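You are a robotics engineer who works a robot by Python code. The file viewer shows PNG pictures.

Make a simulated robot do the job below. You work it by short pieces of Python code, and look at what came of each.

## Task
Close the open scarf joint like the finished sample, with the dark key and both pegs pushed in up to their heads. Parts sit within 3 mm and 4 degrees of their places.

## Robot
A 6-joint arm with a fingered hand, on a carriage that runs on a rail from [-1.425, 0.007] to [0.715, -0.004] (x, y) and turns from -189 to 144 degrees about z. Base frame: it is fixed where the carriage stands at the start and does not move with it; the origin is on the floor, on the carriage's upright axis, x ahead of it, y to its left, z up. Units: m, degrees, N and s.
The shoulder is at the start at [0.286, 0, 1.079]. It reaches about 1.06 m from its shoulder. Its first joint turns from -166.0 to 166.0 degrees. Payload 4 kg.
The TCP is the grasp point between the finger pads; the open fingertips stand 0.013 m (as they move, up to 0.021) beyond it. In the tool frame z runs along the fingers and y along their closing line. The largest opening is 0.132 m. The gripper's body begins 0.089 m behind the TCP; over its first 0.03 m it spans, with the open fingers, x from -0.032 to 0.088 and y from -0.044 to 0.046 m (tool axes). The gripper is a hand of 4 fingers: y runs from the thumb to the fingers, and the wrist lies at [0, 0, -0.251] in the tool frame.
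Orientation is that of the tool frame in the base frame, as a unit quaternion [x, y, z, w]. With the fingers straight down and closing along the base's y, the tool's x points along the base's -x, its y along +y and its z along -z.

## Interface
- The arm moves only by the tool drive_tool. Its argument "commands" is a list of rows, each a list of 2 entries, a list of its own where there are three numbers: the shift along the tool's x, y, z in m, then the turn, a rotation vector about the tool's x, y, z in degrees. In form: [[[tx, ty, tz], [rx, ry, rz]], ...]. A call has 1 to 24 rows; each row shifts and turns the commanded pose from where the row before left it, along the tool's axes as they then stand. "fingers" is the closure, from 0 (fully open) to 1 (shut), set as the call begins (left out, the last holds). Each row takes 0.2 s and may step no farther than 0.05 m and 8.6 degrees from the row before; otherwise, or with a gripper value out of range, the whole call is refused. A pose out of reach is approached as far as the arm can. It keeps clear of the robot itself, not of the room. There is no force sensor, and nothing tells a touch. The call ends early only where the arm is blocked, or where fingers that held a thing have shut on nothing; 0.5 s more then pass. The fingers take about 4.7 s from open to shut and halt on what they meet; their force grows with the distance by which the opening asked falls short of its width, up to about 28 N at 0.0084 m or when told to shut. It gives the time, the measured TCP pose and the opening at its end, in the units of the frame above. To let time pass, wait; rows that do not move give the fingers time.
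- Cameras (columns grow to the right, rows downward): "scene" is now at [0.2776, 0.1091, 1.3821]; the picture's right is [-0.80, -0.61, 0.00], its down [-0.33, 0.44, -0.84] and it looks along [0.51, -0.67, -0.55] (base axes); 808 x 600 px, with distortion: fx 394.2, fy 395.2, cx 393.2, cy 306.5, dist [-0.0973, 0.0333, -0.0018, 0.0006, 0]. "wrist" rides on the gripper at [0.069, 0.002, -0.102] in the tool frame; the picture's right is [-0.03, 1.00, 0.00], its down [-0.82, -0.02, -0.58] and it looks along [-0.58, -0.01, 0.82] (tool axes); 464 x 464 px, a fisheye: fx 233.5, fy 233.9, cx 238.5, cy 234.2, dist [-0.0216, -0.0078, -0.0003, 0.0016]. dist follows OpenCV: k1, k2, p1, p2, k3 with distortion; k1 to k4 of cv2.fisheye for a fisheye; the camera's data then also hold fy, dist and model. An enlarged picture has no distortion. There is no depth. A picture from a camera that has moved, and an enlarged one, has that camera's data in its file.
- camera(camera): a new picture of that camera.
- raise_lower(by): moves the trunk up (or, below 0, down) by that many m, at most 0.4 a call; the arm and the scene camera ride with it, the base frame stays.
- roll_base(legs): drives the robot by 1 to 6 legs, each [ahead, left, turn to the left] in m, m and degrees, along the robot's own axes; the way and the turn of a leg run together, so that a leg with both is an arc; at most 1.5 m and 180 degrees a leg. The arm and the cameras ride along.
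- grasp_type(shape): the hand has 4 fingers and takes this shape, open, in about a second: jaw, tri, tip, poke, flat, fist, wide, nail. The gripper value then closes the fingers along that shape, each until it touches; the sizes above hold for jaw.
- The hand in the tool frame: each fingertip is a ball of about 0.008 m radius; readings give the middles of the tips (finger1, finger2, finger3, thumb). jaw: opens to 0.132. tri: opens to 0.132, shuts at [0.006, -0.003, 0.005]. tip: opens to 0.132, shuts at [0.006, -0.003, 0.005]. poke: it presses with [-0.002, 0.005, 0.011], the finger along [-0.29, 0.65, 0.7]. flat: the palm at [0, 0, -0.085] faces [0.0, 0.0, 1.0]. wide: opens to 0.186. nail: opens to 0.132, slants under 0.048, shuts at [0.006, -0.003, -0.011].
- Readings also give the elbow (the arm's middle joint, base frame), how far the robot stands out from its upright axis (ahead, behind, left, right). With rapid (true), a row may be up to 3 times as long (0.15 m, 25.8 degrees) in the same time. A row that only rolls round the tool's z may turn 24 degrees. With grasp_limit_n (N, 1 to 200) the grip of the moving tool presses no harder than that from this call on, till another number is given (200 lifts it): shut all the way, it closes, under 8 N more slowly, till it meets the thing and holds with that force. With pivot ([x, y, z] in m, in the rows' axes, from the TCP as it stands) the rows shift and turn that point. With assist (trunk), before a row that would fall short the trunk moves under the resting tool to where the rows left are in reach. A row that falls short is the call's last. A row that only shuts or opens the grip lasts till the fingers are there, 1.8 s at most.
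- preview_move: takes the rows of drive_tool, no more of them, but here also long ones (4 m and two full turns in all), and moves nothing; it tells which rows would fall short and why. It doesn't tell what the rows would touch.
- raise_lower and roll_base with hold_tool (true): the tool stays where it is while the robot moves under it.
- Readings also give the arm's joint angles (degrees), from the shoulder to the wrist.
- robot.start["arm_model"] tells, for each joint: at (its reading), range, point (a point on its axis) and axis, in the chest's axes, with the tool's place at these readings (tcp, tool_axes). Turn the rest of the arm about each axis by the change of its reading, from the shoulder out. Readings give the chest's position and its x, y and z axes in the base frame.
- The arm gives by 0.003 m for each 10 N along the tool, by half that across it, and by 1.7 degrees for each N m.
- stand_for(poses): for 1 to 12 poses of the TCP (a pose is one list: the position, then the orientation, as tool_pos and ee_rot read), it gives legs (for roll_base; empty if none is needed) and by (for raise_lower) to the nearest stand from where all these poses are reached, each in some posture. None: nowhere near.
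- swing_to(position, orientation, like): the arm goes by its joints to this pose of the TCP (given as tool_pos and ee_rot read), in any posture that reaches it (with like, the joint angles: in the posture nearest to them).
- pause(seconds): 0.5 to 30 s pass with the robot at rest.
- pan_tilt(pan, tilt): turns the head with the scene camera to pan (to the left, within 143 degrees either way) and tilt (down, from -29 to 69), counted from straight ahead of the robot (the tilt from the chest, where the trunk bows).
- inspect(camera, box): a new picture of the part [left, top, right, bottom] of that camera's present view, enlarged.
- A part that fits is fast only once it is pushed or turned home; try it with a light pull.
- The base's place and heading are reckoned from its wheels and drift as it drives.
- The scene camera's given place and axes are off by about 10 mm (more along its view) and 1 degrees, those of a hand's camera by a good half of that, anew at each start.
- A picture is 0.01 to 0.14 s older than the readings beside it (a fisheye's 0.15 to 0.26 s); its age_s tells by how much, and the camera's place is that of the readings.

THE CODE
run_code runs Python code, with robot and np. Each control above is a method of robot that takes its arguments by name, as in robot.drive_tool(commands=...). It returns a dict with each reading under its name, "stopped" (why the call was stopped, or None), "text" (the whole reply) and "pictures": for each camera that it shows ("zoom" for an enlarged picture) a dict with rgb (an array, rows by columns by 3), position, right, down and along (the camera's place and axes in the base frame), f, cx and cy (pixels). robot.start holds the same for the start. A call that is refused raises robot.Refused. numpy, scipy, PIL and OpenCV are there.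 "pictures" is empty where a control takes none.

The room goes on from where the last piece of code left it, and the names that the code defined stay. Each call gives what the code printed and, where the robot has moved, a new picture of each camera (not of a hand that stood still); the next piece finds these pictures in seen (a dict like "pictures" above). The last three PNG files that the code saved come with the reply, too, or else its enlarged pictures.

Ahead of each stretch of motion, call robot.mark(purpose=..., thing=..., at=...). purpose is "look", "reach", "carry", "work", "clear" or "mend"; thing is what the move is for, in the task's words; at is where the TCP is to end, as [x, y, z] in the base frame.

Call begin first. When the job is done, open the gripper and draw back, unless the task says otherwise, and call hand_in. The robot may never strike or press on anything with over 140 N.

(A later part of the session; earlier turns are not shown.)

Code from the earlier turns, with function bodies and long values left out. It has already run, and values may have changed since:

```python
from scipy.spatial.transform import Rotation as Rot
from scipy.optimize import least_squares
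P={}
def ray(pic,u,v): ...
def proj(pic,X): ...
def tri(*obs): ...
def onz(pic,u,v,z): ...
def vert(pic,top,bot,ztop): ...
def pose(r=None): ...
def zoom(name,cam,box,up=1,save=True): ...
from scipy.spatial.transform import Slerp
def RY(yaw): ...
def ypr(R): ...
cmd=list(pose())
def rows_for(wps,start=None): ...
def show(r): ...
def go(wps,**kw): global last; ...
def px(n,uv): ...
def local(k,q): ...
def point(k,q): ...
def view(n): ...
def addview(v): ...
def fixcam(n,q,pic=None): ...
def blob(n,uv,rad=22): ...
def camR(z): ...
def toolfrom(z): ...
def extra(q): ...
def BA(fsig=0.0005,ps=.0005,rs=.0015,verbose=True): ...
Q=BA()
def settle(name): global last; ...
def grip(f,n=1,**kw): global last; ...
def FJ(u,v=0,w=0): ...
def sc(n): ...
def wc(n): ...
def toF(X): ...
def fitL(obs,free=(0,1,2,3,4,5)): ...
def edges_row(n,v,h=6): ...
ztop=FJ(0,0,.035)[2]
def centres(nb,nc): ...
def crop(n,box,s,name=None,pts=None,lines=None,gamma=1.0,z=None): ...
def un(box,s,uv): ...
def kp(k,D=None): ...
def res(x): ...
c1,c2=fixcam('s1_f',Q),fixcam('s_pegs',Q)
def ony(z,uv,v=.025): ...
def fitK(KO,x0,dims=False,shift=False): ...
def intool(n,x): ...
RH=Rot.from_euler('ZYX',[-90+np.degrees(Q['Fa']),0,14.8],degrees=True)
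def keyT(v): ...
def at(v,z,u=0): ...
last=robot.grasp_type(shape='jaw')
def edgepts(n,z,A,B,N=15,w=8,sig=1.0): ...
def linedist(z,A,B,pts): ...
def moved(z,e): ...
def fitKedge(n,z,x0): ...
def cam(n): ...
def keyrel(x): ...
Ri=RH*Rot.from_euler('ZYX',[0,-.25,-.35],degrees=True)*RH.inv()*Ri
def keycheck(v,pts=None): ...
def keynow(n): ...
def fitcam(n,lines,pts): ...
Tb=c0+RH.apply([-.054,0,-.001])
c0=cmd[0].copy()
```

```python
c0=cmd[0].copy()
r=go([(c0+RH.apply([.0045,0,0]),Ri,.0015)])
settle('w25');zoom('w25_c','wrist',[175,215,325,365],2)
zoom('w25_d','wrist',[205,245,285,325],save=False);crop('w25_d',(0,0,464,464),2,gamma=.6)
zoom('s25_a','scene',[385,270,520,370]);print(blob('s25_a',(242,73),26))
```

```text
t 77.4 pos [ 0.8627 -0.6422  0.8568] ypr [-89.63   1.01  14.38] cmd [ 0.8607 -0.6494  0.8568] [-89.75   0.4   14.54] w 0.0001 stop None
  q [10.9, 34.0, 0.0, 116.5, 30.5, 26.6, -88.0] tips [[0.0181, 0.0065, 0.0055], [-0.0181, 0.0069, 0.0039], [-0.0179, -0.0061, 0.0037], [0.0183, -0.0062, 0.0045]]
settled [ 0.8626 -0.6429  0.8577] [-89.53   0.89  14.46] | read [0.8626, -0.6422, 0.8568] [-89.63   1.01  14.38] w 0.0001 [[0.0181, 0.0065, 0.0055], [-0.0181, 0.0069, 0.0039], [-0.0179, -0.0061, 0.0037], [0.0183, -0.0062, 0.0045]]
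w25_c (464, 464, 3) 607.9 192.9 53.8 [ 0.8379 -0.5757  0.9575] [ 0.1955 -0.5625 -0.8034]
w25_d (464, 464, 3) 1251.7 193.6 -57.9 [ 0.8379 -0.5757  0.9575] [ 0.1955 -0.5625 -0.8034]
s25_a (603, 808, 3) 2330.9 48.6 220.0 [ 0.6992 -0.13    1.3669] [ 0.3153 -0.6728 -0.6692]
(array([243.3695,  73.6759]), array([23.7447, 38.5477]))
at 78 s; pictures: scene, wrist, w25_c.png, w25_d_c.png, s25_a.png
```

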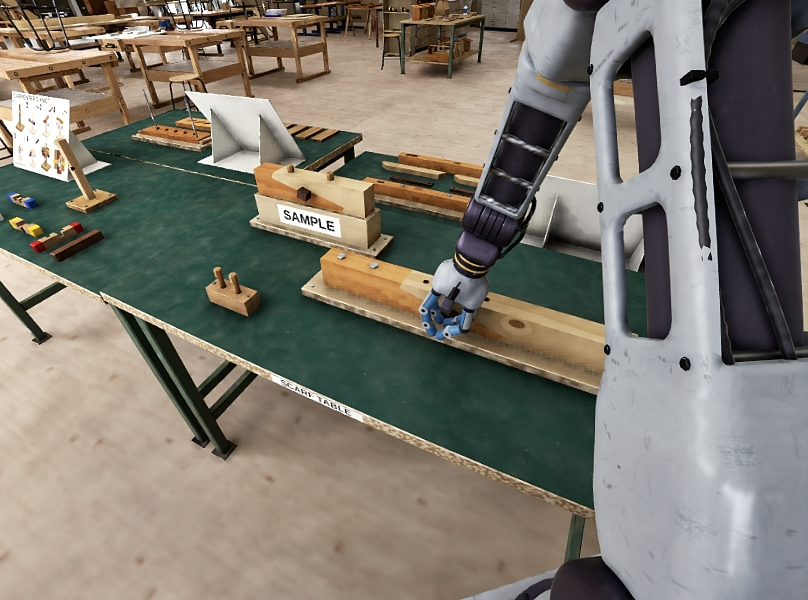

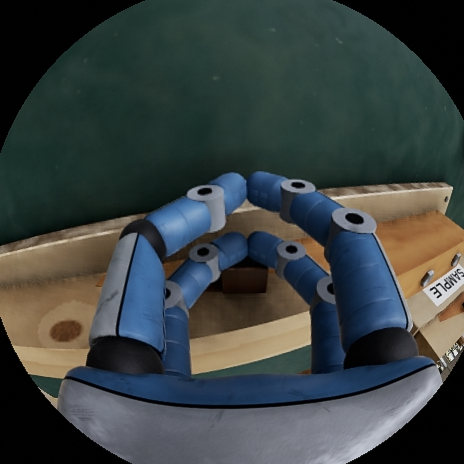

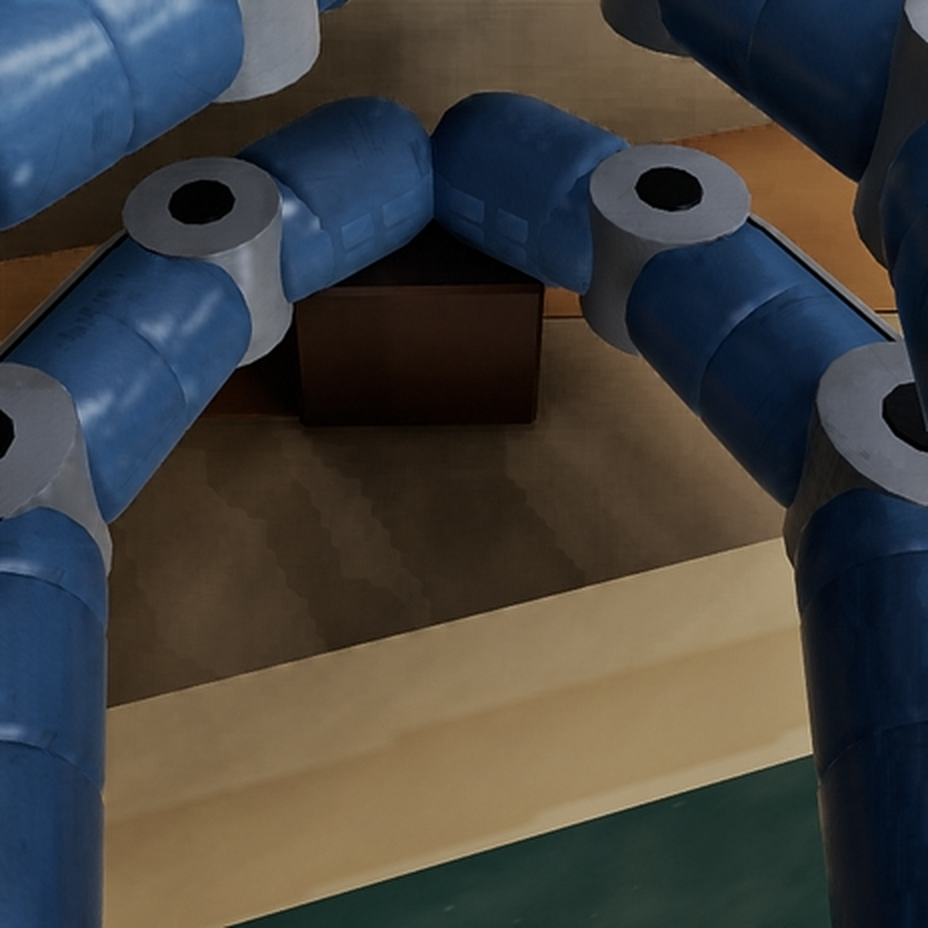

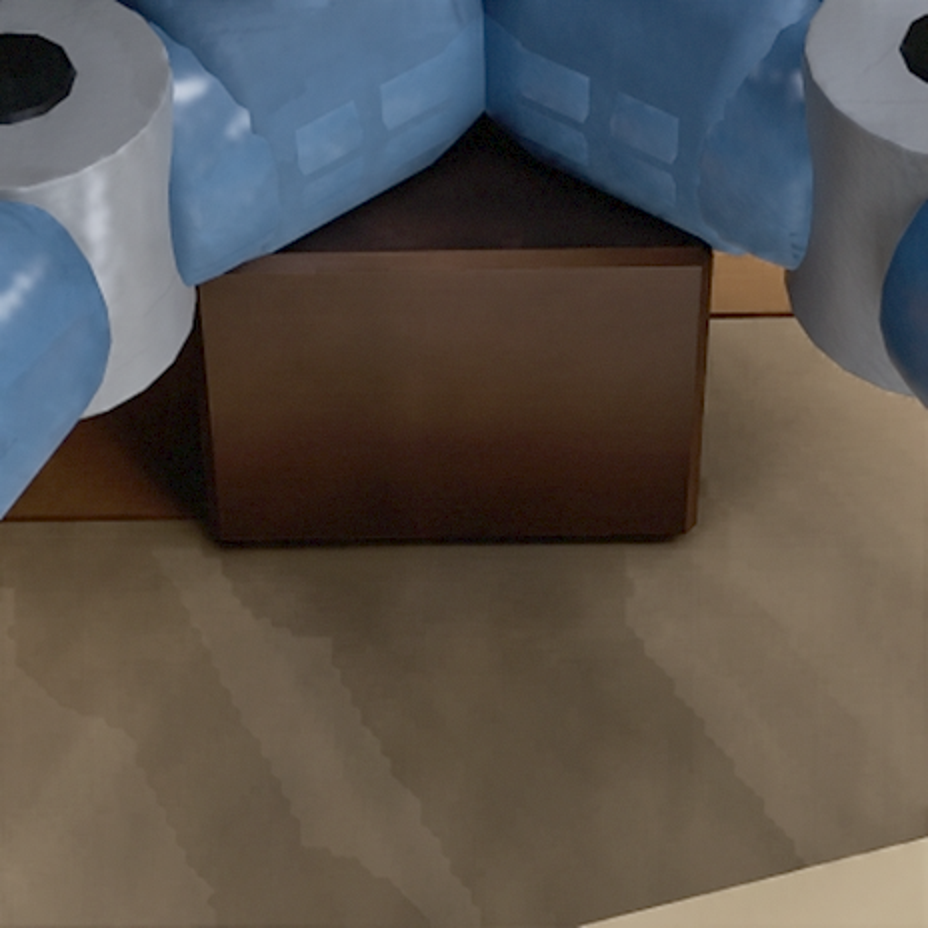

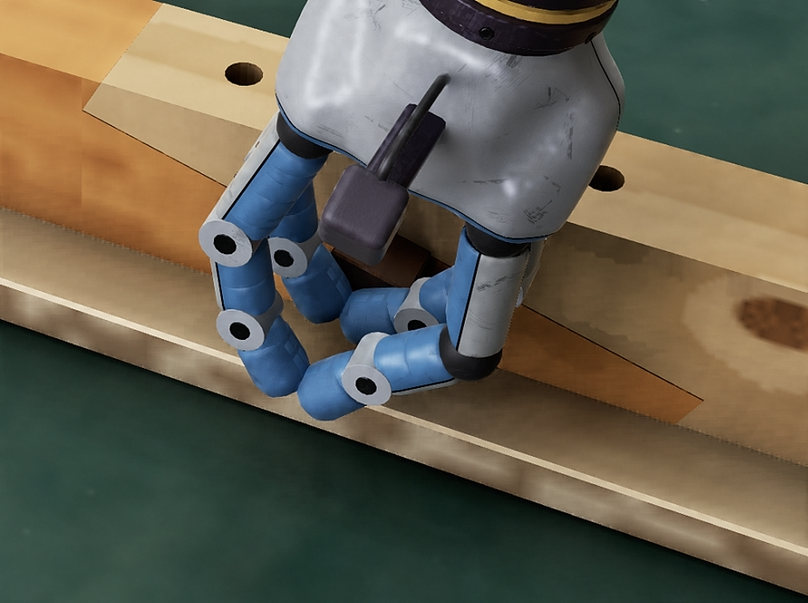

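```python
c0=cmd[0].copy();sl=Slerp([0,1],Rot.concatenate([Ri,RY(0)]))
robot.mark(purpose='clear',thing='dark key',at=[.90,-.595,.925])
r=go([(c0+RH.apply([-.012,0,0]),Ri,.006),(c0+RH.apply([-.032,0,.012]),Ri,.025),([.90,-.595,.925],sl(.35),.025)],fingers=0.68)
pa=robot.camera(camera='scene')['pictures']['scene'];b0=last['robot x, y, heading']
robot.mark(purpose='reach',thing='first peg',at=[1.364,-.569,.884])
h=np.radians(49.8-0.3)
last=robot.roll_base(legs=[[.13*np.cos(h),.13*np.sin(h),0]]);print(last['text'])
zoom('s26_a','scene',[330,235,470,340])
zoom('s26_b','scene',[450,285,590,390])
zoom('s26_c','scene',[200,255,335,355])
print(pa['position'],pa['right'],P['s26_a']['right'])
```

```text
t 79.8 pos [ 0.9016 -0.5953  0.9269] ypr [-58.47  -2.33   9.72] cmd [ 0.9   -0.595  0.925] [-58.39  -2.46   9.75] w 0.0427 stop None
  q [2.4, 26.2, 0.0, 115.0, 16.0, 36.3, -96.5] tips [[0.0185, 0.029, 0.0047], [-0.0177, 0.0298, 0.0049], [-0.0177, -0.0288, 0.005], [0.0181, -0.0296, 0.0046]]
t: 81.2
tool_pos: [1.0316, -0.595, 0.9262]
ee_rot: [0.486, 0.87, 0.064, 0.061]
gripper_width: 0.0427
shape: jaw
fingertips: [[0.0185, 0.029, 0.0047], [-0.0177, 0.0298, 0.0049], [-0.0177, -0.0288, 0.005], [0.0181, -0.0296, 0.0046]]
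joint angles: [2.3, 26.2, 0.0, 115.1, 16.1, 36.2, -96.5]
elbow: [0.8263, -0.3963, 1.4407]
trunk travel left (down, up): [-0.394, 0.234]
robot x, y, heading: [0.5023, -0.0025, -49.7]
stands out: [0.834, 1.503, 0.42, 1.725]
chest position: [0.689, -0.221, 1.0789]
chest axes: [[0.6464, -0.763, 0.0], [0.763, 0.6464, 0.0], [0.0, 0.0, 1.0]]
head pan, tilt: [-15.1, 42.0]
s26_a (603, 808, 3) 2257.5 364.8 410.2 [ 0.8291 -0.1304  1.3669] [ 0.3161 -0.6722 -0.6695]
s26_b (603, 808, 3) 2192.8 -316.8 122.9 [ 0.8291 -0.1304  1.3669] [ 0.3161 -0.6722 -0.6695]
s26_c (603, 808, 3) 2277.6 1145.0 308.8 [ 0.8291 -0.1304  1.3669] [ 0.3161 -0.6722 -0.6695]
[ 0.6992 -0.1307  1.3669] [-0.9055 -0.4243  0.    ] [-0.905  -0.4255  0.    ]
at 81 s; pictures: scene, wrist, s26_a.png, s26_b.png, s26_c.png
```

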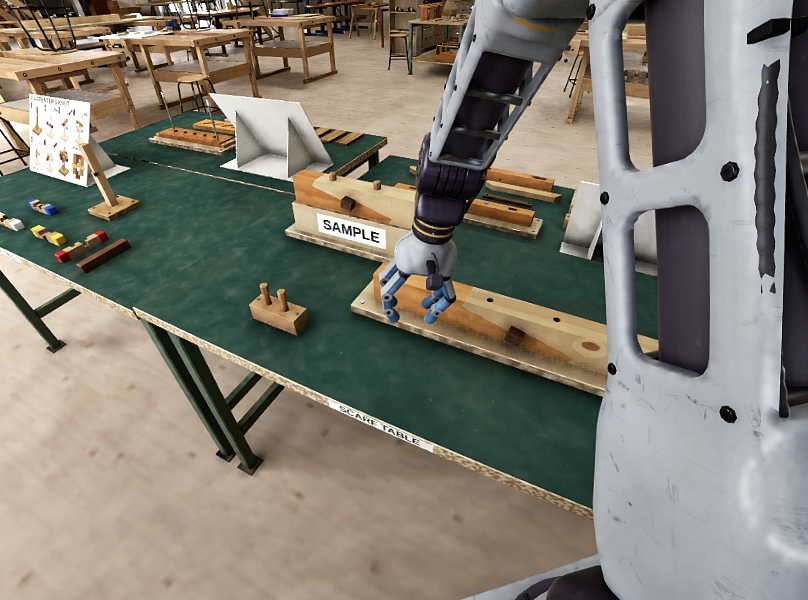

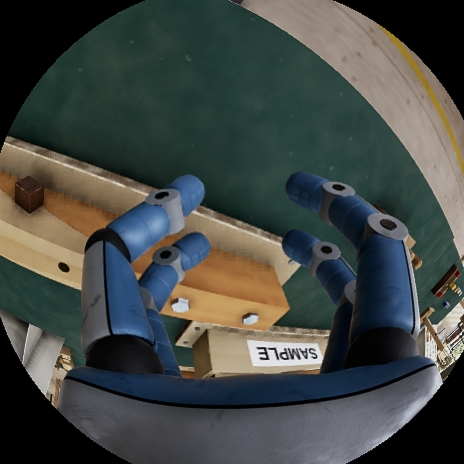

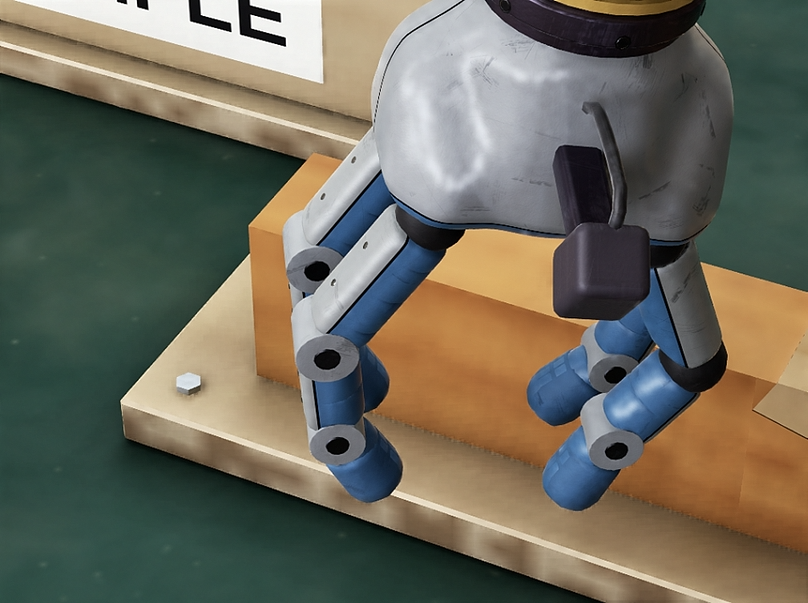

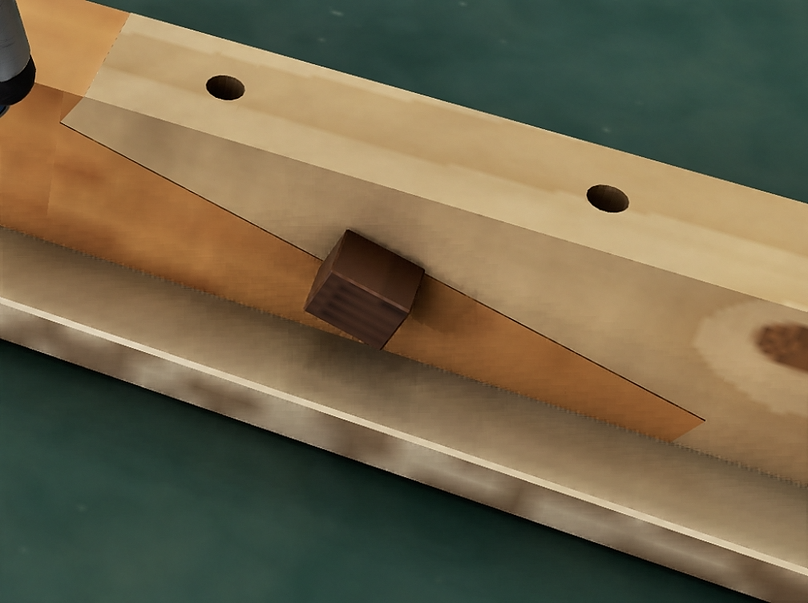

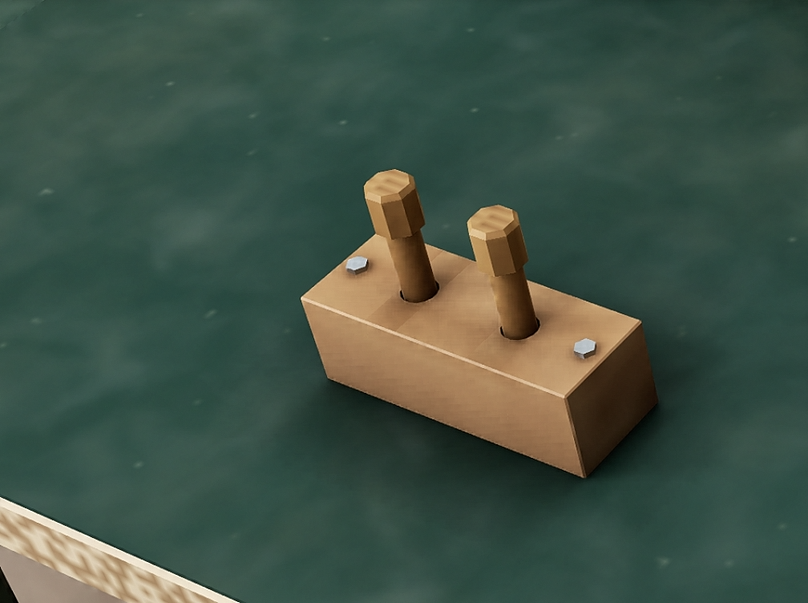

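```python
def num(n):
    import re;m=re.match(r'[sw](\d+)',n);return int(m.group(1)) if m else 0
E26=np.zeros(6)
def sc(n,e=None):
    new=num(n)>=26
    z=dict(P[n]);z.update({k:P['s26_a' if new else 's1_a'][k] for k in ('position','right','down','along')});z=fixcam('sx',Q,z)
    return moved(z,E26 if e is None else e) if new else z
o26=[('s26_a','bolt1',(188.5,381)),('s26_a','F_En',(248,225)),('s26_a','F_Ef',(314,152)),('s26_a','F_Ebn',(257,376)),('s26_a','F_Bn',(752,410)),('s26_b','F_Bn',(60,123)),('s26_b','F_Tn',(705,421)),('s26_c','pbolt1',(585,346)),('s26_c','pbolt2',(357,263.5)),('s26_c','pb_tn',(566,398)),('s26_c','pb_tn2',(301,297))]
def res(x): return np.concatenate([proj(sc(n,np.array([x[0],x[1],0,0,0,x[2]])),point(k,Q))[0]-uv for n,k,uv in o26])
s=least_squares(res,[0,0,0],x_scale=.001);print(s.x,s.fun.round(1));E26=np.array([s.x[0],s.x[1],0,0,0,s.x[2]])
HOLE=[onz(sc('s26_b'),*blob('s26_b',uv,28)[0],ztop) for uv in [(225,87),(607,198)]];print(HOLE,[toF(h)*1e3 for h in HOLE])
ko={'f+t':(346,228),'f-t':(426,269),'b-t':(409,313),'b+t':(327,270),'b+d':(303,309),'b-d':(382,352)}
def res(x): return np.concatenate([proj(sc('s26_b'),FJ(x[1],x[0],0)+RH.apply(kp(k)))[0]-uv for k,uv in ko.items()])
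s=least_squares(res,[.025,0],x_scale=.001);print('key v,u',s.x,s.fun.round(1))
c3=sc('s26_c')
print('top',tri((c1,229,178),(c2,262,101),(c3,389.5,181.5)),tri((c1,320.5,210),(c2,320,123),(c3,493,218)))
crop('s26_c',(345,155,565,350),5)
zoom('s26_d','scene',[300,160,400,235])
```

```text
[-0.0003 -0.0003  0.0008] [-0.6  0.7  1.1  0.5  0.5  0.5  0.5 -1.6  1.3 -0.7  0.6 -0.9 -1.1  0.8 -0.4  1.1 -1.  -0.5 -1.1 -1.3  0.1  0.9]
[array([ 0.9249, -0.7155,  0.8887]), array([ 0.8009, -0.715 ,  0.8887])] [array([62.3531, -0.1329, 35.    ]), array([-61.6468,  -0.1826,  35.    ])]
key v,u [0.0261 0.    ] [ 1.   0.4 -1.4  0.   0.4 -0.6  3.3  0.6 -0.8  0.8 -2.6 -1.1]
top (array([ 1.3466, -0.5687,  0.8866]), [0.0003, 0.0004, 0.0001]) (array([ 1.3012, -0.5683,  0.8869]), [0.0, 0.0001, 0.0001])
s26_d (603, 808, 3) 3083.5 748.3 1161.8 [ 0.8291 -0.1304  1.3669] [ 0.3161 -0.6722 -0.6695]
at 81 s; pictures: s26_c_c.png, s26_d.png
```

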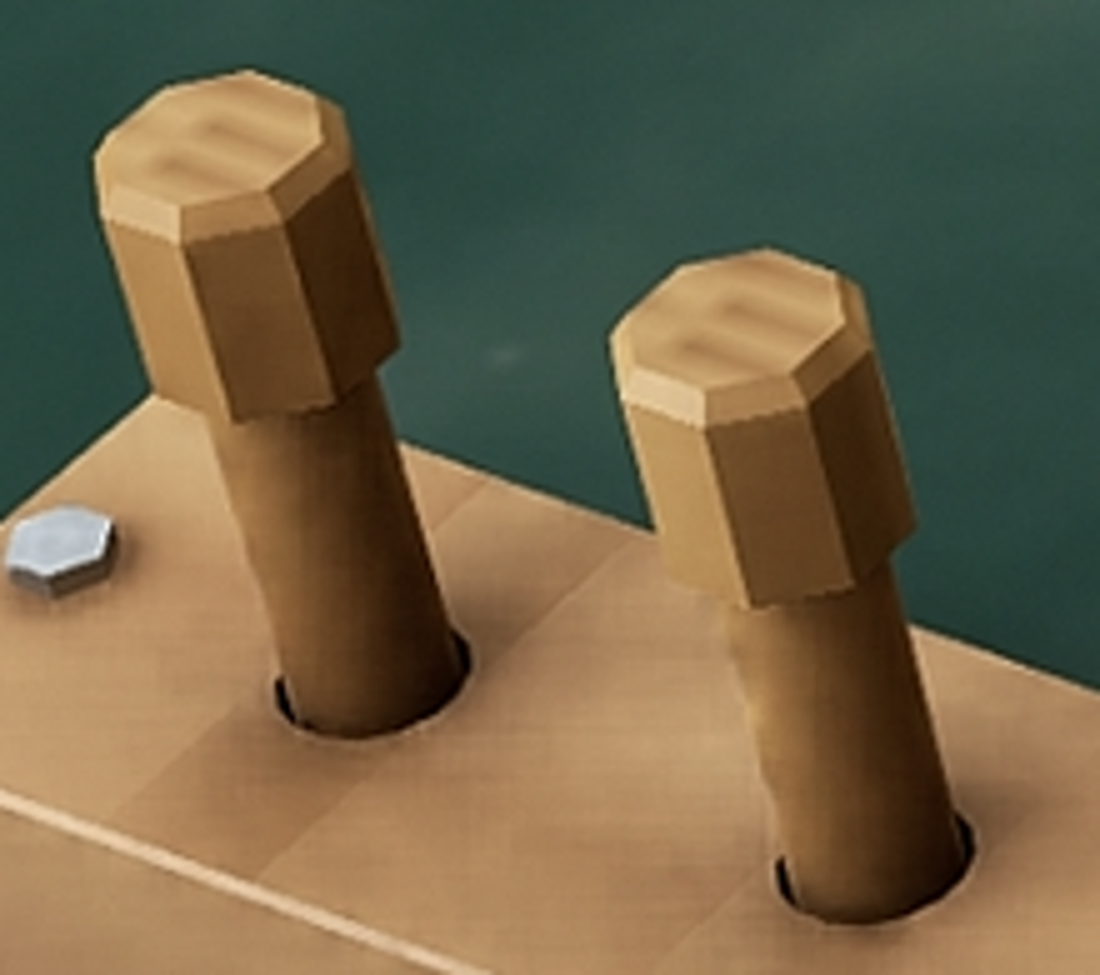

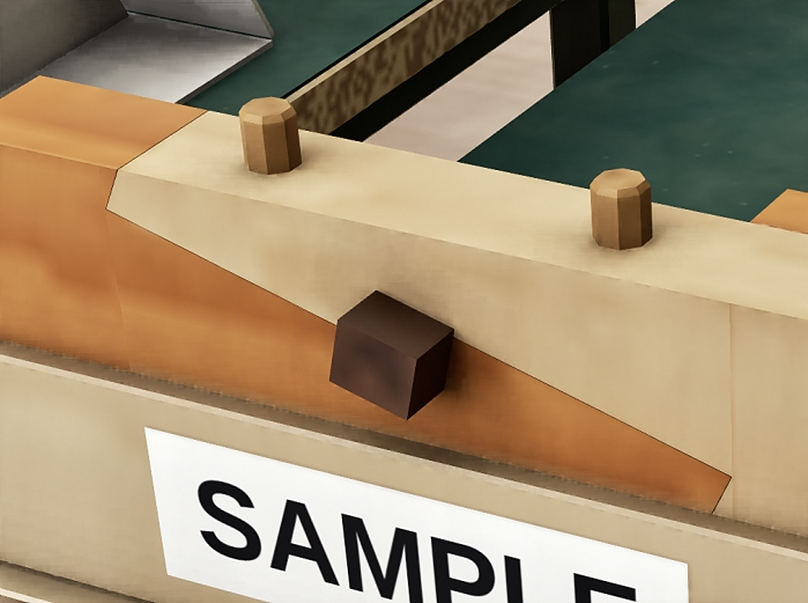

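```python
def pegfit(top,mid,bot,T,Hc):
    ax=(T-Hc)/np.linalg.norm(T-Hc);R=Rot.align_vectors([ax],[[0,0,1]])[0]
    def res(x):
        out=[]
        for pts,rad,dz in((top,x[1],0),(mid,x[2],x[3]),(bot,x[2],x[4])):
            for i,uv in pts.items():
                a=x[0]+i*np.pi/4;out+=list(proj(c3,T+[x[5],x[6],0]+R.apply([rad*np.cos(a),rad*np.sin(a),-dz]))[0]-un((345,155),5,uv))
        return out
    s=least_squares(res,[2,.008,.009,.002,.02,0,0],x_scale=.01);print(np.degrees(s.x[0]),s.x[1:],np.abs(s.fun).max(),ax);return ax
PT=[np.array([1.3466,-.5687,.8867]),np.array([1.3012,-.5683,.8869])]
AX=[pegfit({0:(181,206),1:(269,190),2:(323,145),3:(316,93),4:(251,70),5:(163,88)},{0:(184,243),1:(287,223),2:(351,168)},{0:(234,423),1:(336,402),2:(400,345)},PT[0],np.array([1.3441,-.5662,.8401])),
pegfit({0:(705,392),1:(793,374),2:(843,326),3:(836,271),4:(768,250),5:(679,267),7:(633,370)},{0:(705,429),1:(809,408),2:(872,348)},{0:(750,609),1:(855,588),2:(916,527)},PT[1],np.array([1.2991,-.5657,.8401]))]
d=(PT[1]-[0,0,.035]-c3['position'])@c3['along'];print('shank dia',(930-752)/5*np.cos(np.radians(14))/c3['f']*d/1.04)
print('hole dia',np.linalg.norm(onz(wc('w5_a'),238.2-38.9,237.4,.8685)-onz(wc('w5_a'),238.2+38.9,237.4,.8685)))
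```

```text
113.52341095537213 [0.0079 0.009  0.0025 0.0175 0.0002 0.0006] 1.165003979651857 [ 0.0535 -0.0535  0.9971]
113.62313410556416 [0.0079 0.0091 0.0024 0.0174 0.0002 0.0007] 1.257661958528331 [ 0.0448 -0.0554  0.9975]
shank dia 0.01155592228592749
hole dia 0.01272487413999839
at 81 s; pictures: none, as the robot has not moved
```

```python
pegfit({0:(705,392),1:(793,374),2:(843,326),3:(836,271),4:(768,250),5:(679,267),7:(633,370)},{0:(705,429),1:(809,408),2:(872,348)},{0:(750,609),1:(855,588),2:(916,527)},PT[1],np.array([1.3012,-.5675,.838]))
# carry the commanded pose along with the carriage
za,zb_=sc('s1_a'),sc('s26_a');dR=camR(zb_)*camR(za).inv()
cmd[:]=[zb_['position']+dR.apply(cmd[0]-za['position']),dR*cmd[1]];print(cmd[0],ypr(cmd[1]))
PINR=np.array([.0183,-.0003,.0045]);Rp=RY(0)
OFF=np.array([.0008,-.0002,.0022])
Tp=PT[0]+[0,.0005,-.009]-Rp.apply(PINR);print(Tp)
wps=[(Tp-OFF+[-.03,0,.05],Rp,.042),(Tp-OFF+[0,0,.032],Rp,.02)]
print(robot.preview_move(commands=rows_for(wps+[(Tp,Rp),(Tp+[0,0,.09],Rp)])[0])['text'])
robot.mark(purpose='reach',thing='first peg',at=Tp.tolist())
r=go(wps,fingers=0.72)
settle('w27');zoom('w27_a','wrist',[170,100,320,250],2);zoom('s27_c','scene',[200,235,335,335])
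print(proj(wc('w27_a'),np.array(PT))*2+.5)
```

```text
113.34452103007135 [0.0077 0.0091 0.0021 0.0178 0.0002 0.0006] 0.893120120210142 [ 0.     -0.0164  0.9999]
[ 1.0306 -0.5946  0.925 ] [-58.2719  -2.461    9.7471]
[ 1.3649 -0.5679  0.8822]
every row is in reach
fingertips at the last pose, as now bent (base frame): [[1.349, -0.541, 0.969], [1.385, -0.54, 0.969], [1.384, -0.599, 0.969], [1.348, -0.599, 0.969]]
t 84.3 pos [ 1.3668 -0.5692  0.9137] ypr [-0.46 -0.11  0.23] cmd [ 1.3641 -0.5677  0.912 ] [0. 0. 0.] w 0.0375 stop None
  q [-22.4, 61.5, 0.0, 46.8, 0.2, 71.7, -117.0] tips [[0.0182, 0.0264, 0.0045], [-0.0178, 0.0265, 0.0048], [-0.0179, -0.026, 0.0052], [0.0175, -0.0258, 0.0042]]
settled [ 1.3661 -0.5683  0.913 ] [-0.56 -0.15  0.23] | read [1.3668, -0.5692, 0.9136] [-0.46 -0.11  0.23] w 0.0375 [[0.0182, 0.0264, 0.0045], [-0.0178, 0.0265, 0.0048], [-0.0179, -0.026, 0.0052], [0.0175, -0.0258, 0.0042]]
w27_a (464, 464, 3) 605.2 209.9 419.2 [ 1.2969 -0.5667  1.0145] [ 0.5785 -0.016  -0.8155]
s27_c (603, 808, 3) 2277.6 1145.0 427.6 [ 0.8298 -0.1303  1.3669] [ 0.3161 -0.6722 -0.6696]
[[445.4813 510.6113]
 [434.6495  11.4942]]
at 85 s; pictures: scene, wrist, w27_a.png, s27_c.png
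```

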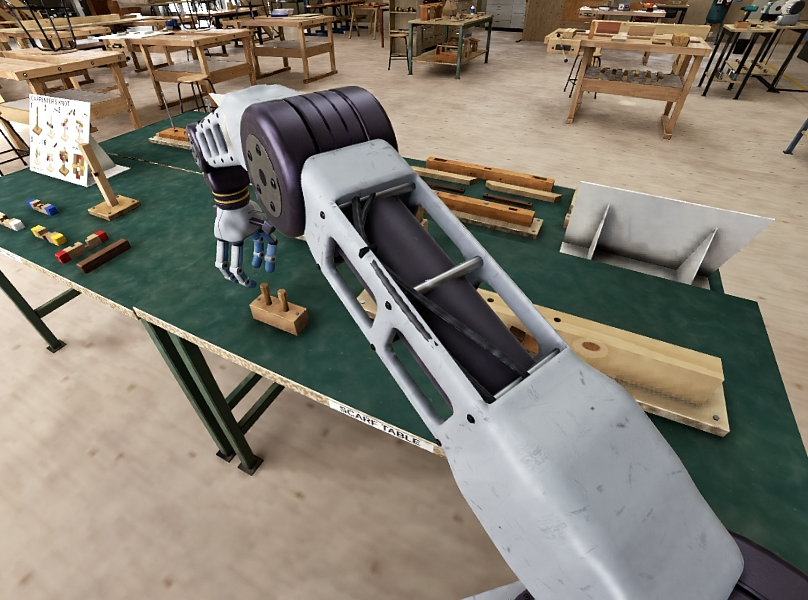

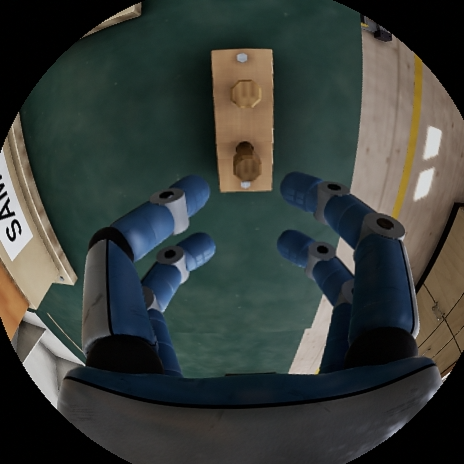

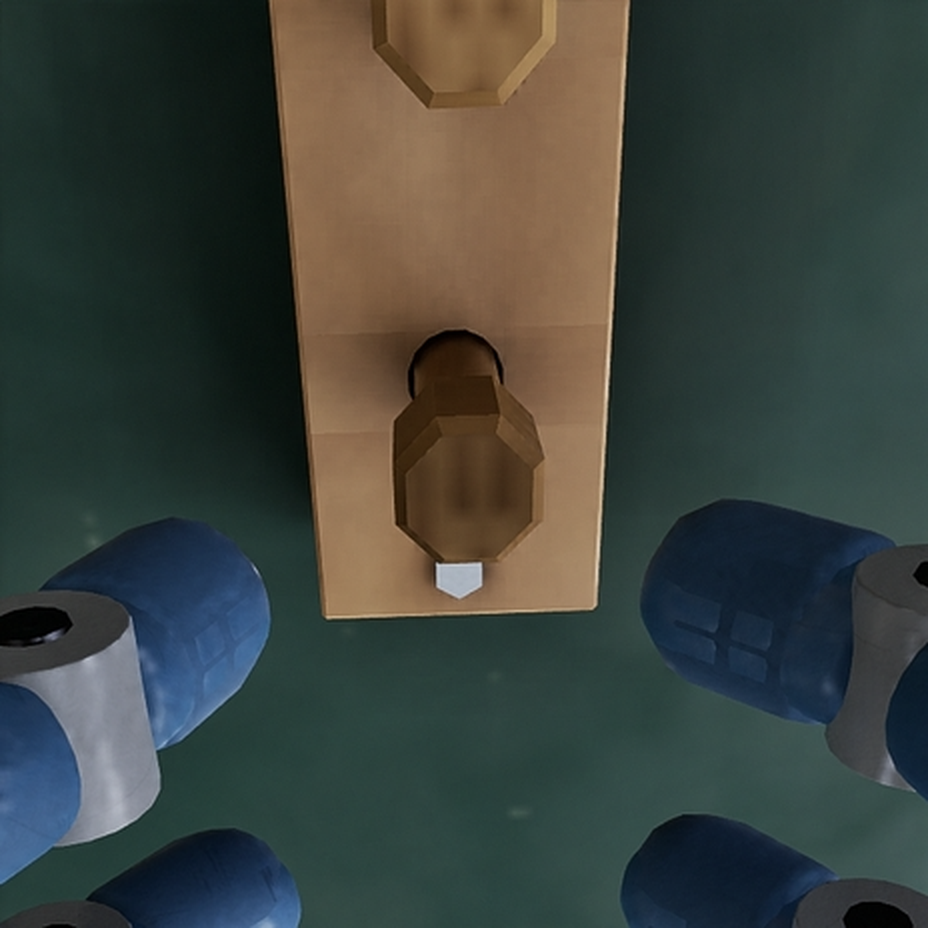

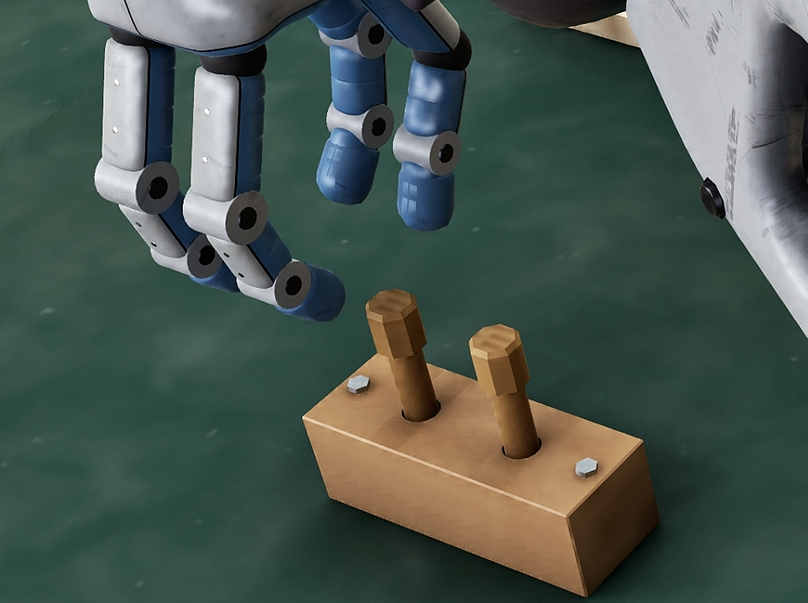

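```python
X=onz(wc('w27_a'),*un((0,0),2,(469,490)),.8867);Xh=onz(wc('w27_a'),*un((0,0),2,(455.5,377)),.838);print(X,Xh,tri((wc('w27_a'),*un((0,0),2,(469,490))),(sc('s27_c'),391,301)))
p,R=toolfrom(P['w27_a']);pin=p+R.apply(PINR);d=X+[0,0,-.009]-pin;print(pin,d)
Rp=RY(0.4)
r=go([(cmd[0]+[d[0],d[1],-.012],Rp,.012),(cmd[0]+d+[0,0,-.0004],Rp,.009)])
TP1=cmd[0].copy()
settle('w28');zoom('w28_a','wrist',[185,125,305,245],2);zoom('s28_c','scene',[200,235,335,335])
```

```text
[ 1.3444 -0.5661  0.8867] [ 1.3448 -0.566   0.838 ] (array([ 1.3433, -0.5663,  0.8893]), [0.0002, 0.0002])
[ 1.3479 -0.5684  0.9085] [-0.0034  0.0023 -0.0308]
t 86.2 pos [ 1.3627 -0.5674  0.8822] ypr [-0.   -0.11  0.11] cmd [ 1.3607 -0.5654  0.8808] [0.4 0.  0. ] w 0.0375 stop None
  q [-22.4, 62.3, 0.0, 50.2, 0.2, 67.5, -117.6] tips [[0.0182, 0.0264, 0.0045], [-0.0178, 0.0265, 0.0048], [-0.0179, -0.026, 0.0052], [0.0175, -0.0258, 0.0042]]
settled [ 1.3629 -0.5659  0.8823] [ 0.05 -0.26  0.12] | read [1.3621, -0.5672, 0.8829] [-0.   -0.11  0.11] w 0.0375 [[0.0182, 0.0264, 0.0045], [-0.0178, 0.0265, 0.0048], [-0.0179, -0.026, 0.0052], [0.0175, -0.0258, 0.0042]]
w28_a (464, 464, 3) 808.1 205.2 424.5 [ 1.2934 -0.5648  0.9837] [ 0.5802 -0.0114 -0.8143]
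s28_c (603, 808, 3) 2277.6 1145.0 427.6 [ 0.8298 -0.1303  1.3669] [ 0.3161 -0.6722 -0.6696]
at 87 s; pictures: scene, wrist, w28_a.png, s28_c.png
```

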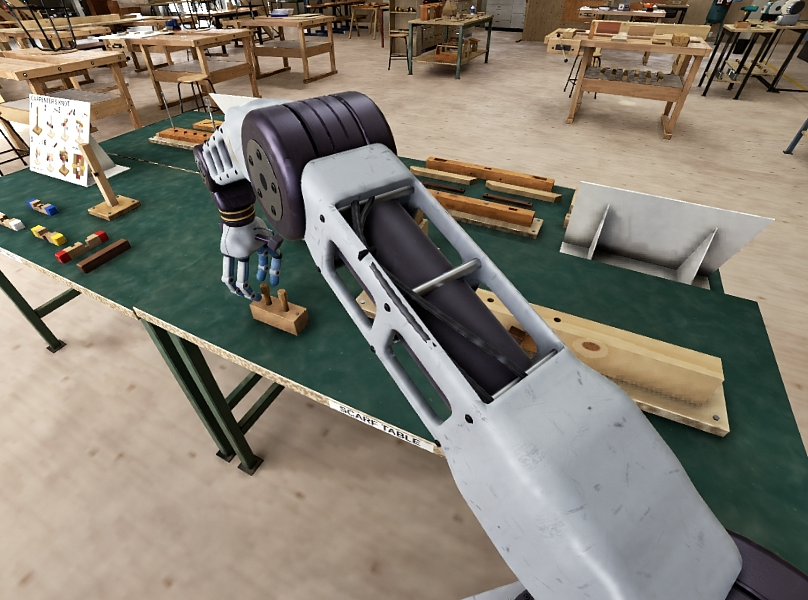

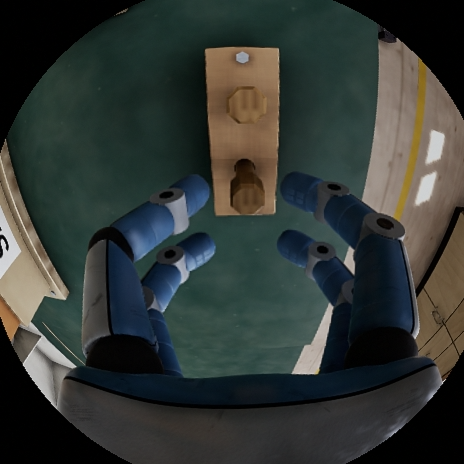

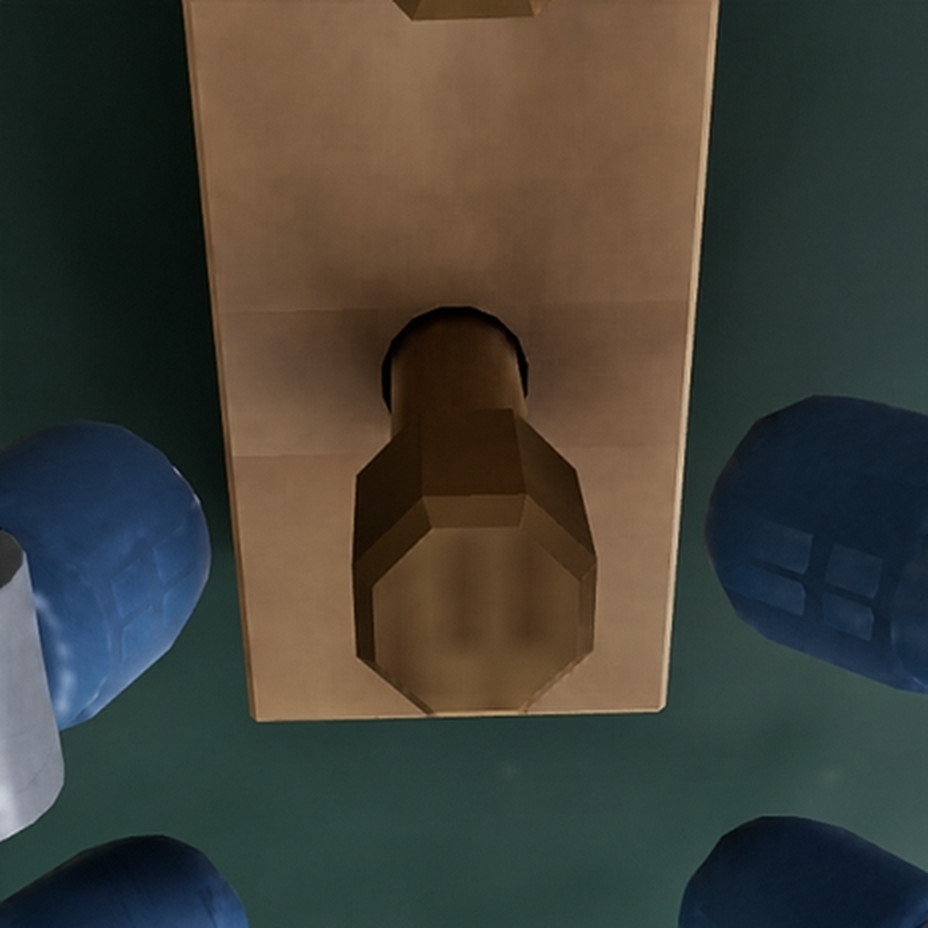

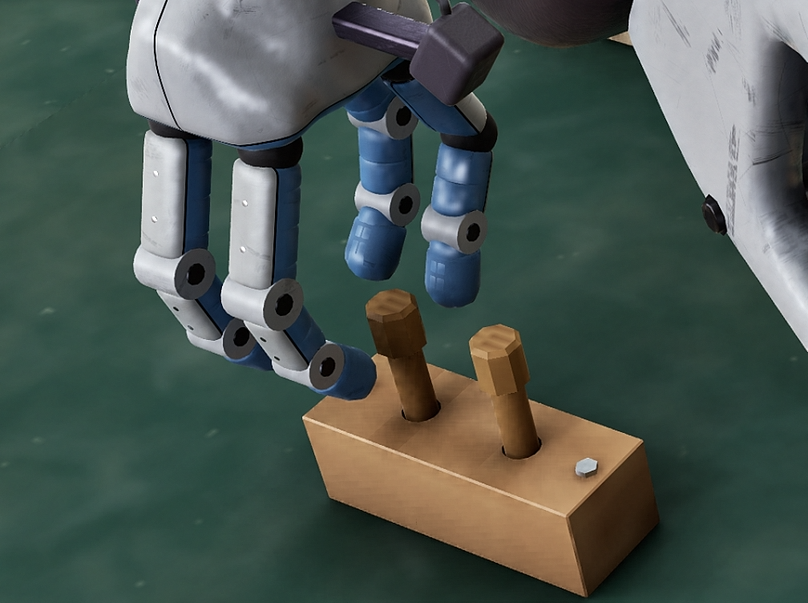

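```python
def octfit(n,verts,s=2,rad=.0091):
    z=cam(n)
    def res(x): return np.concatenate([proj(z,x[:3]+[rad*np.cos(x[3]+i*np.pi/4),rad*np.sin(x[3]+i*np.pi/4),0])[0]-un((0,0),s,uv) for i,uv in verts.items()])
    p,R=toolfrom(P[n]);r=least_squares(res,list(p+R.apply(PINR))+[.39],x_scale=.01);print('ring',r.x[:3],np.degrees(r.x[3]),'tool',R.inv().apply(r.x[:3]-p),np.abs(r.fun).max());return r.x
octfit('w28_a',{1:(593,650),2:(597,561),3:(526,493),4:(423,496),5:(353,569),6:(358,657)})
r=go([(cmd[0]+[.0006,.0007,0],Rp)],fingers=1.0);TP1=cmd[0].copy()
settle('w29');zoom('w29_a','wrist',[185,125,305,245],2)
```

```text
ring [ 1.3476 -0.5651  0.8836] 22.429493762981554 tool [ 0.0152  0.0008 -0.0013] 0.881419264827116
t 89.4 pos [ 1.362  -0.5669  0.8819] ypr [-0.   -0.11  0.11] cmd [ 1.3613 -0.5647  0.8808] [0.4 0.  0. ] w 0.009 stop None
  q [-22.4, 62.3, 0.0, 50.1, 0.2, 67.6, -117.5] tips [[0.018, 0.0126, 0.0044], [-0.0179, 0.004, 0.0038], [-0.0182, -0.0048, 0.0038], [0.0183, -0.0106, 0.0037]]
settled [ 1.3632 -0.5656  0.8833] [ 0.07 -0.19  0.16] | read [1.362, -0.5669, 0.8819] [-0.   -0.11  0.11] w 0.009 [[0.018, 0.0126, 0.0044], [-0.0179, 0.004, 0.0038], [-0.0182, -0.0048, 0.0038], [0.0183, -0.0106, 0.0037]]
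w29_a (464, 464, 3) 808.1 205.2 424.5 [ 1.2939 -0.5646  0.9847] [ 0.5792 -0.0106 -0.8152]
at 90 s; pictures: scene, wrist, w29_a.png
```

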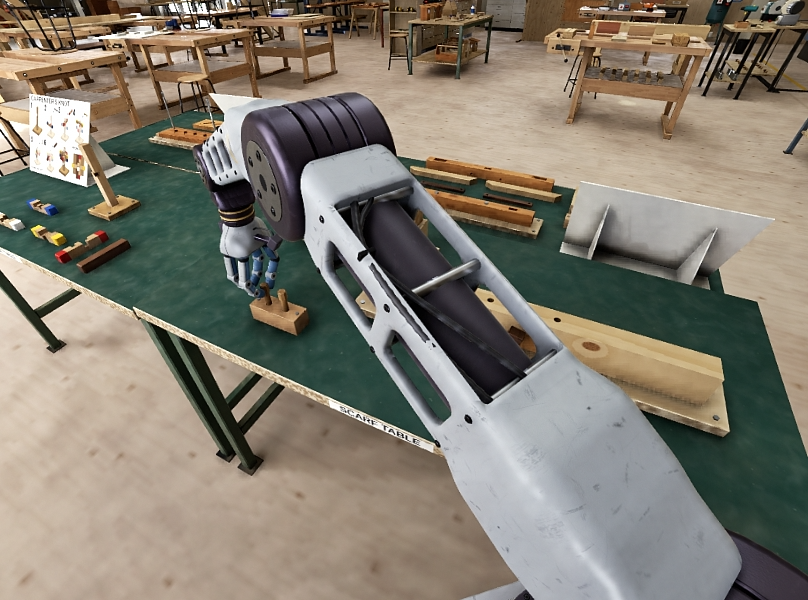

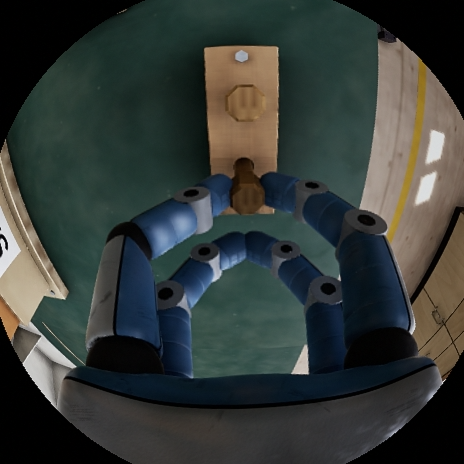

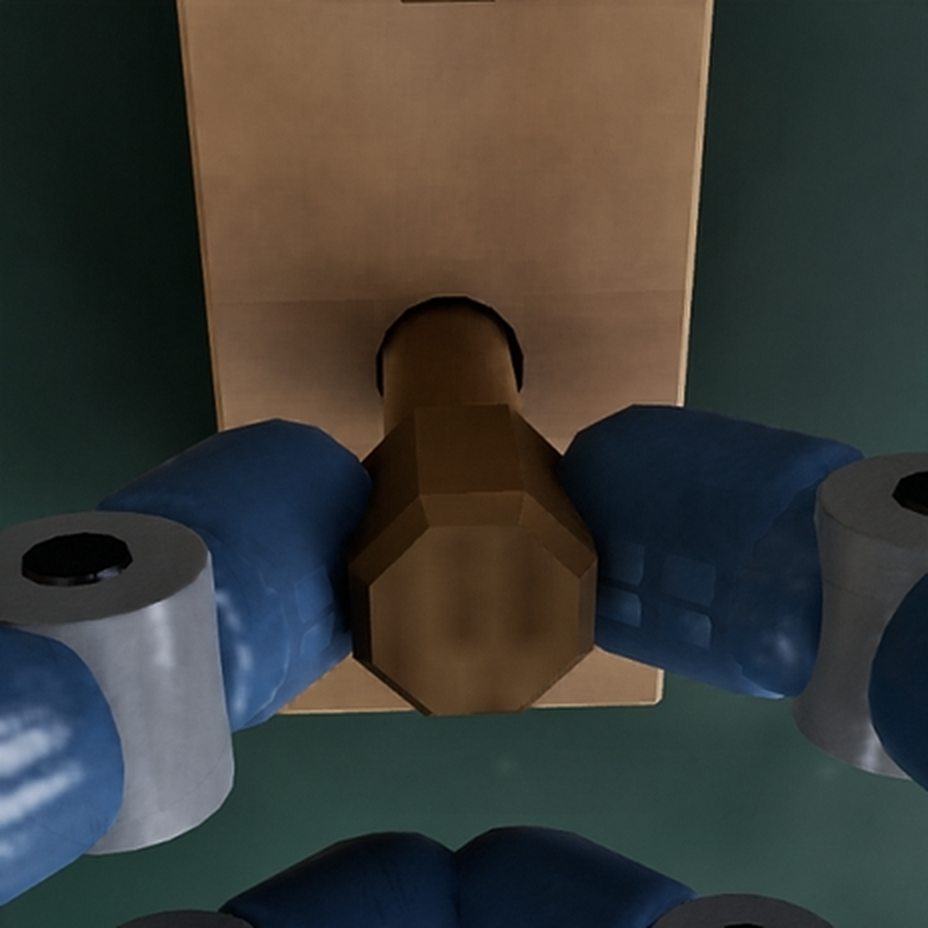

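```python
robot.mark(purpose='carry',thing='first peg',at=[HOLE[1][0]+.018,HOLE[1][1],.903])
r=go([(TP1+[.0005,0,.04],Rp,.008),(TP1+[.0005,0,.075],Rp,.018)])
settle('w30');zoom('w30_a','wrist',[185,125,305,245],2);zoom('s30_c','scene',[195,220,330,320])
```

```text
t 91.9 pos [ 1.3634 -0.5665  0.9577] ypr [-0.   -0.11  0.11] cmd [ 1.3618 -0.5647  0.9558] [0.4 0.  0. ] w 0.009 stop None
  q [-22.5, 58.6, 0.0, 46.1, 0.2, 75.3, -117.4] tips [[0.018, 0.0126, 0.0044], [-0.0179, 0.004, 0.0038], [-0.0182, -0.0048, 0.0038], [0.0183, -0.0106, 0.0037]]
settled [ 1.3625 -0.5651  0.9581] [ 0.05 -0.2   0.13] | read [1.3633, -0.5665, 0.9577] [-0.   -0.11  0.11] w 0.009 [[0.018, 0.0126, 0.0044], [-0.0179, 0.004, 0.0038], [-0.0182, -0.0048, 0.0038], [0.0183, -0.0106, 0.0037]]
w30_a (464, 464, 3) 808.1 205.2 424.5 [ 1.2931 -0.5641  1.0595] [ 0.5794 -0.0111 -0.815 ]
s30_c (603, 808, 3) 2267.5 1172.6 515.6 [ 0.8298 -0.1303  1.3669] [ 0.3161 -0.6722 -0.6696]
at 92 s; pictures: scene, wrist, w30_a.png, s30_c.png
```

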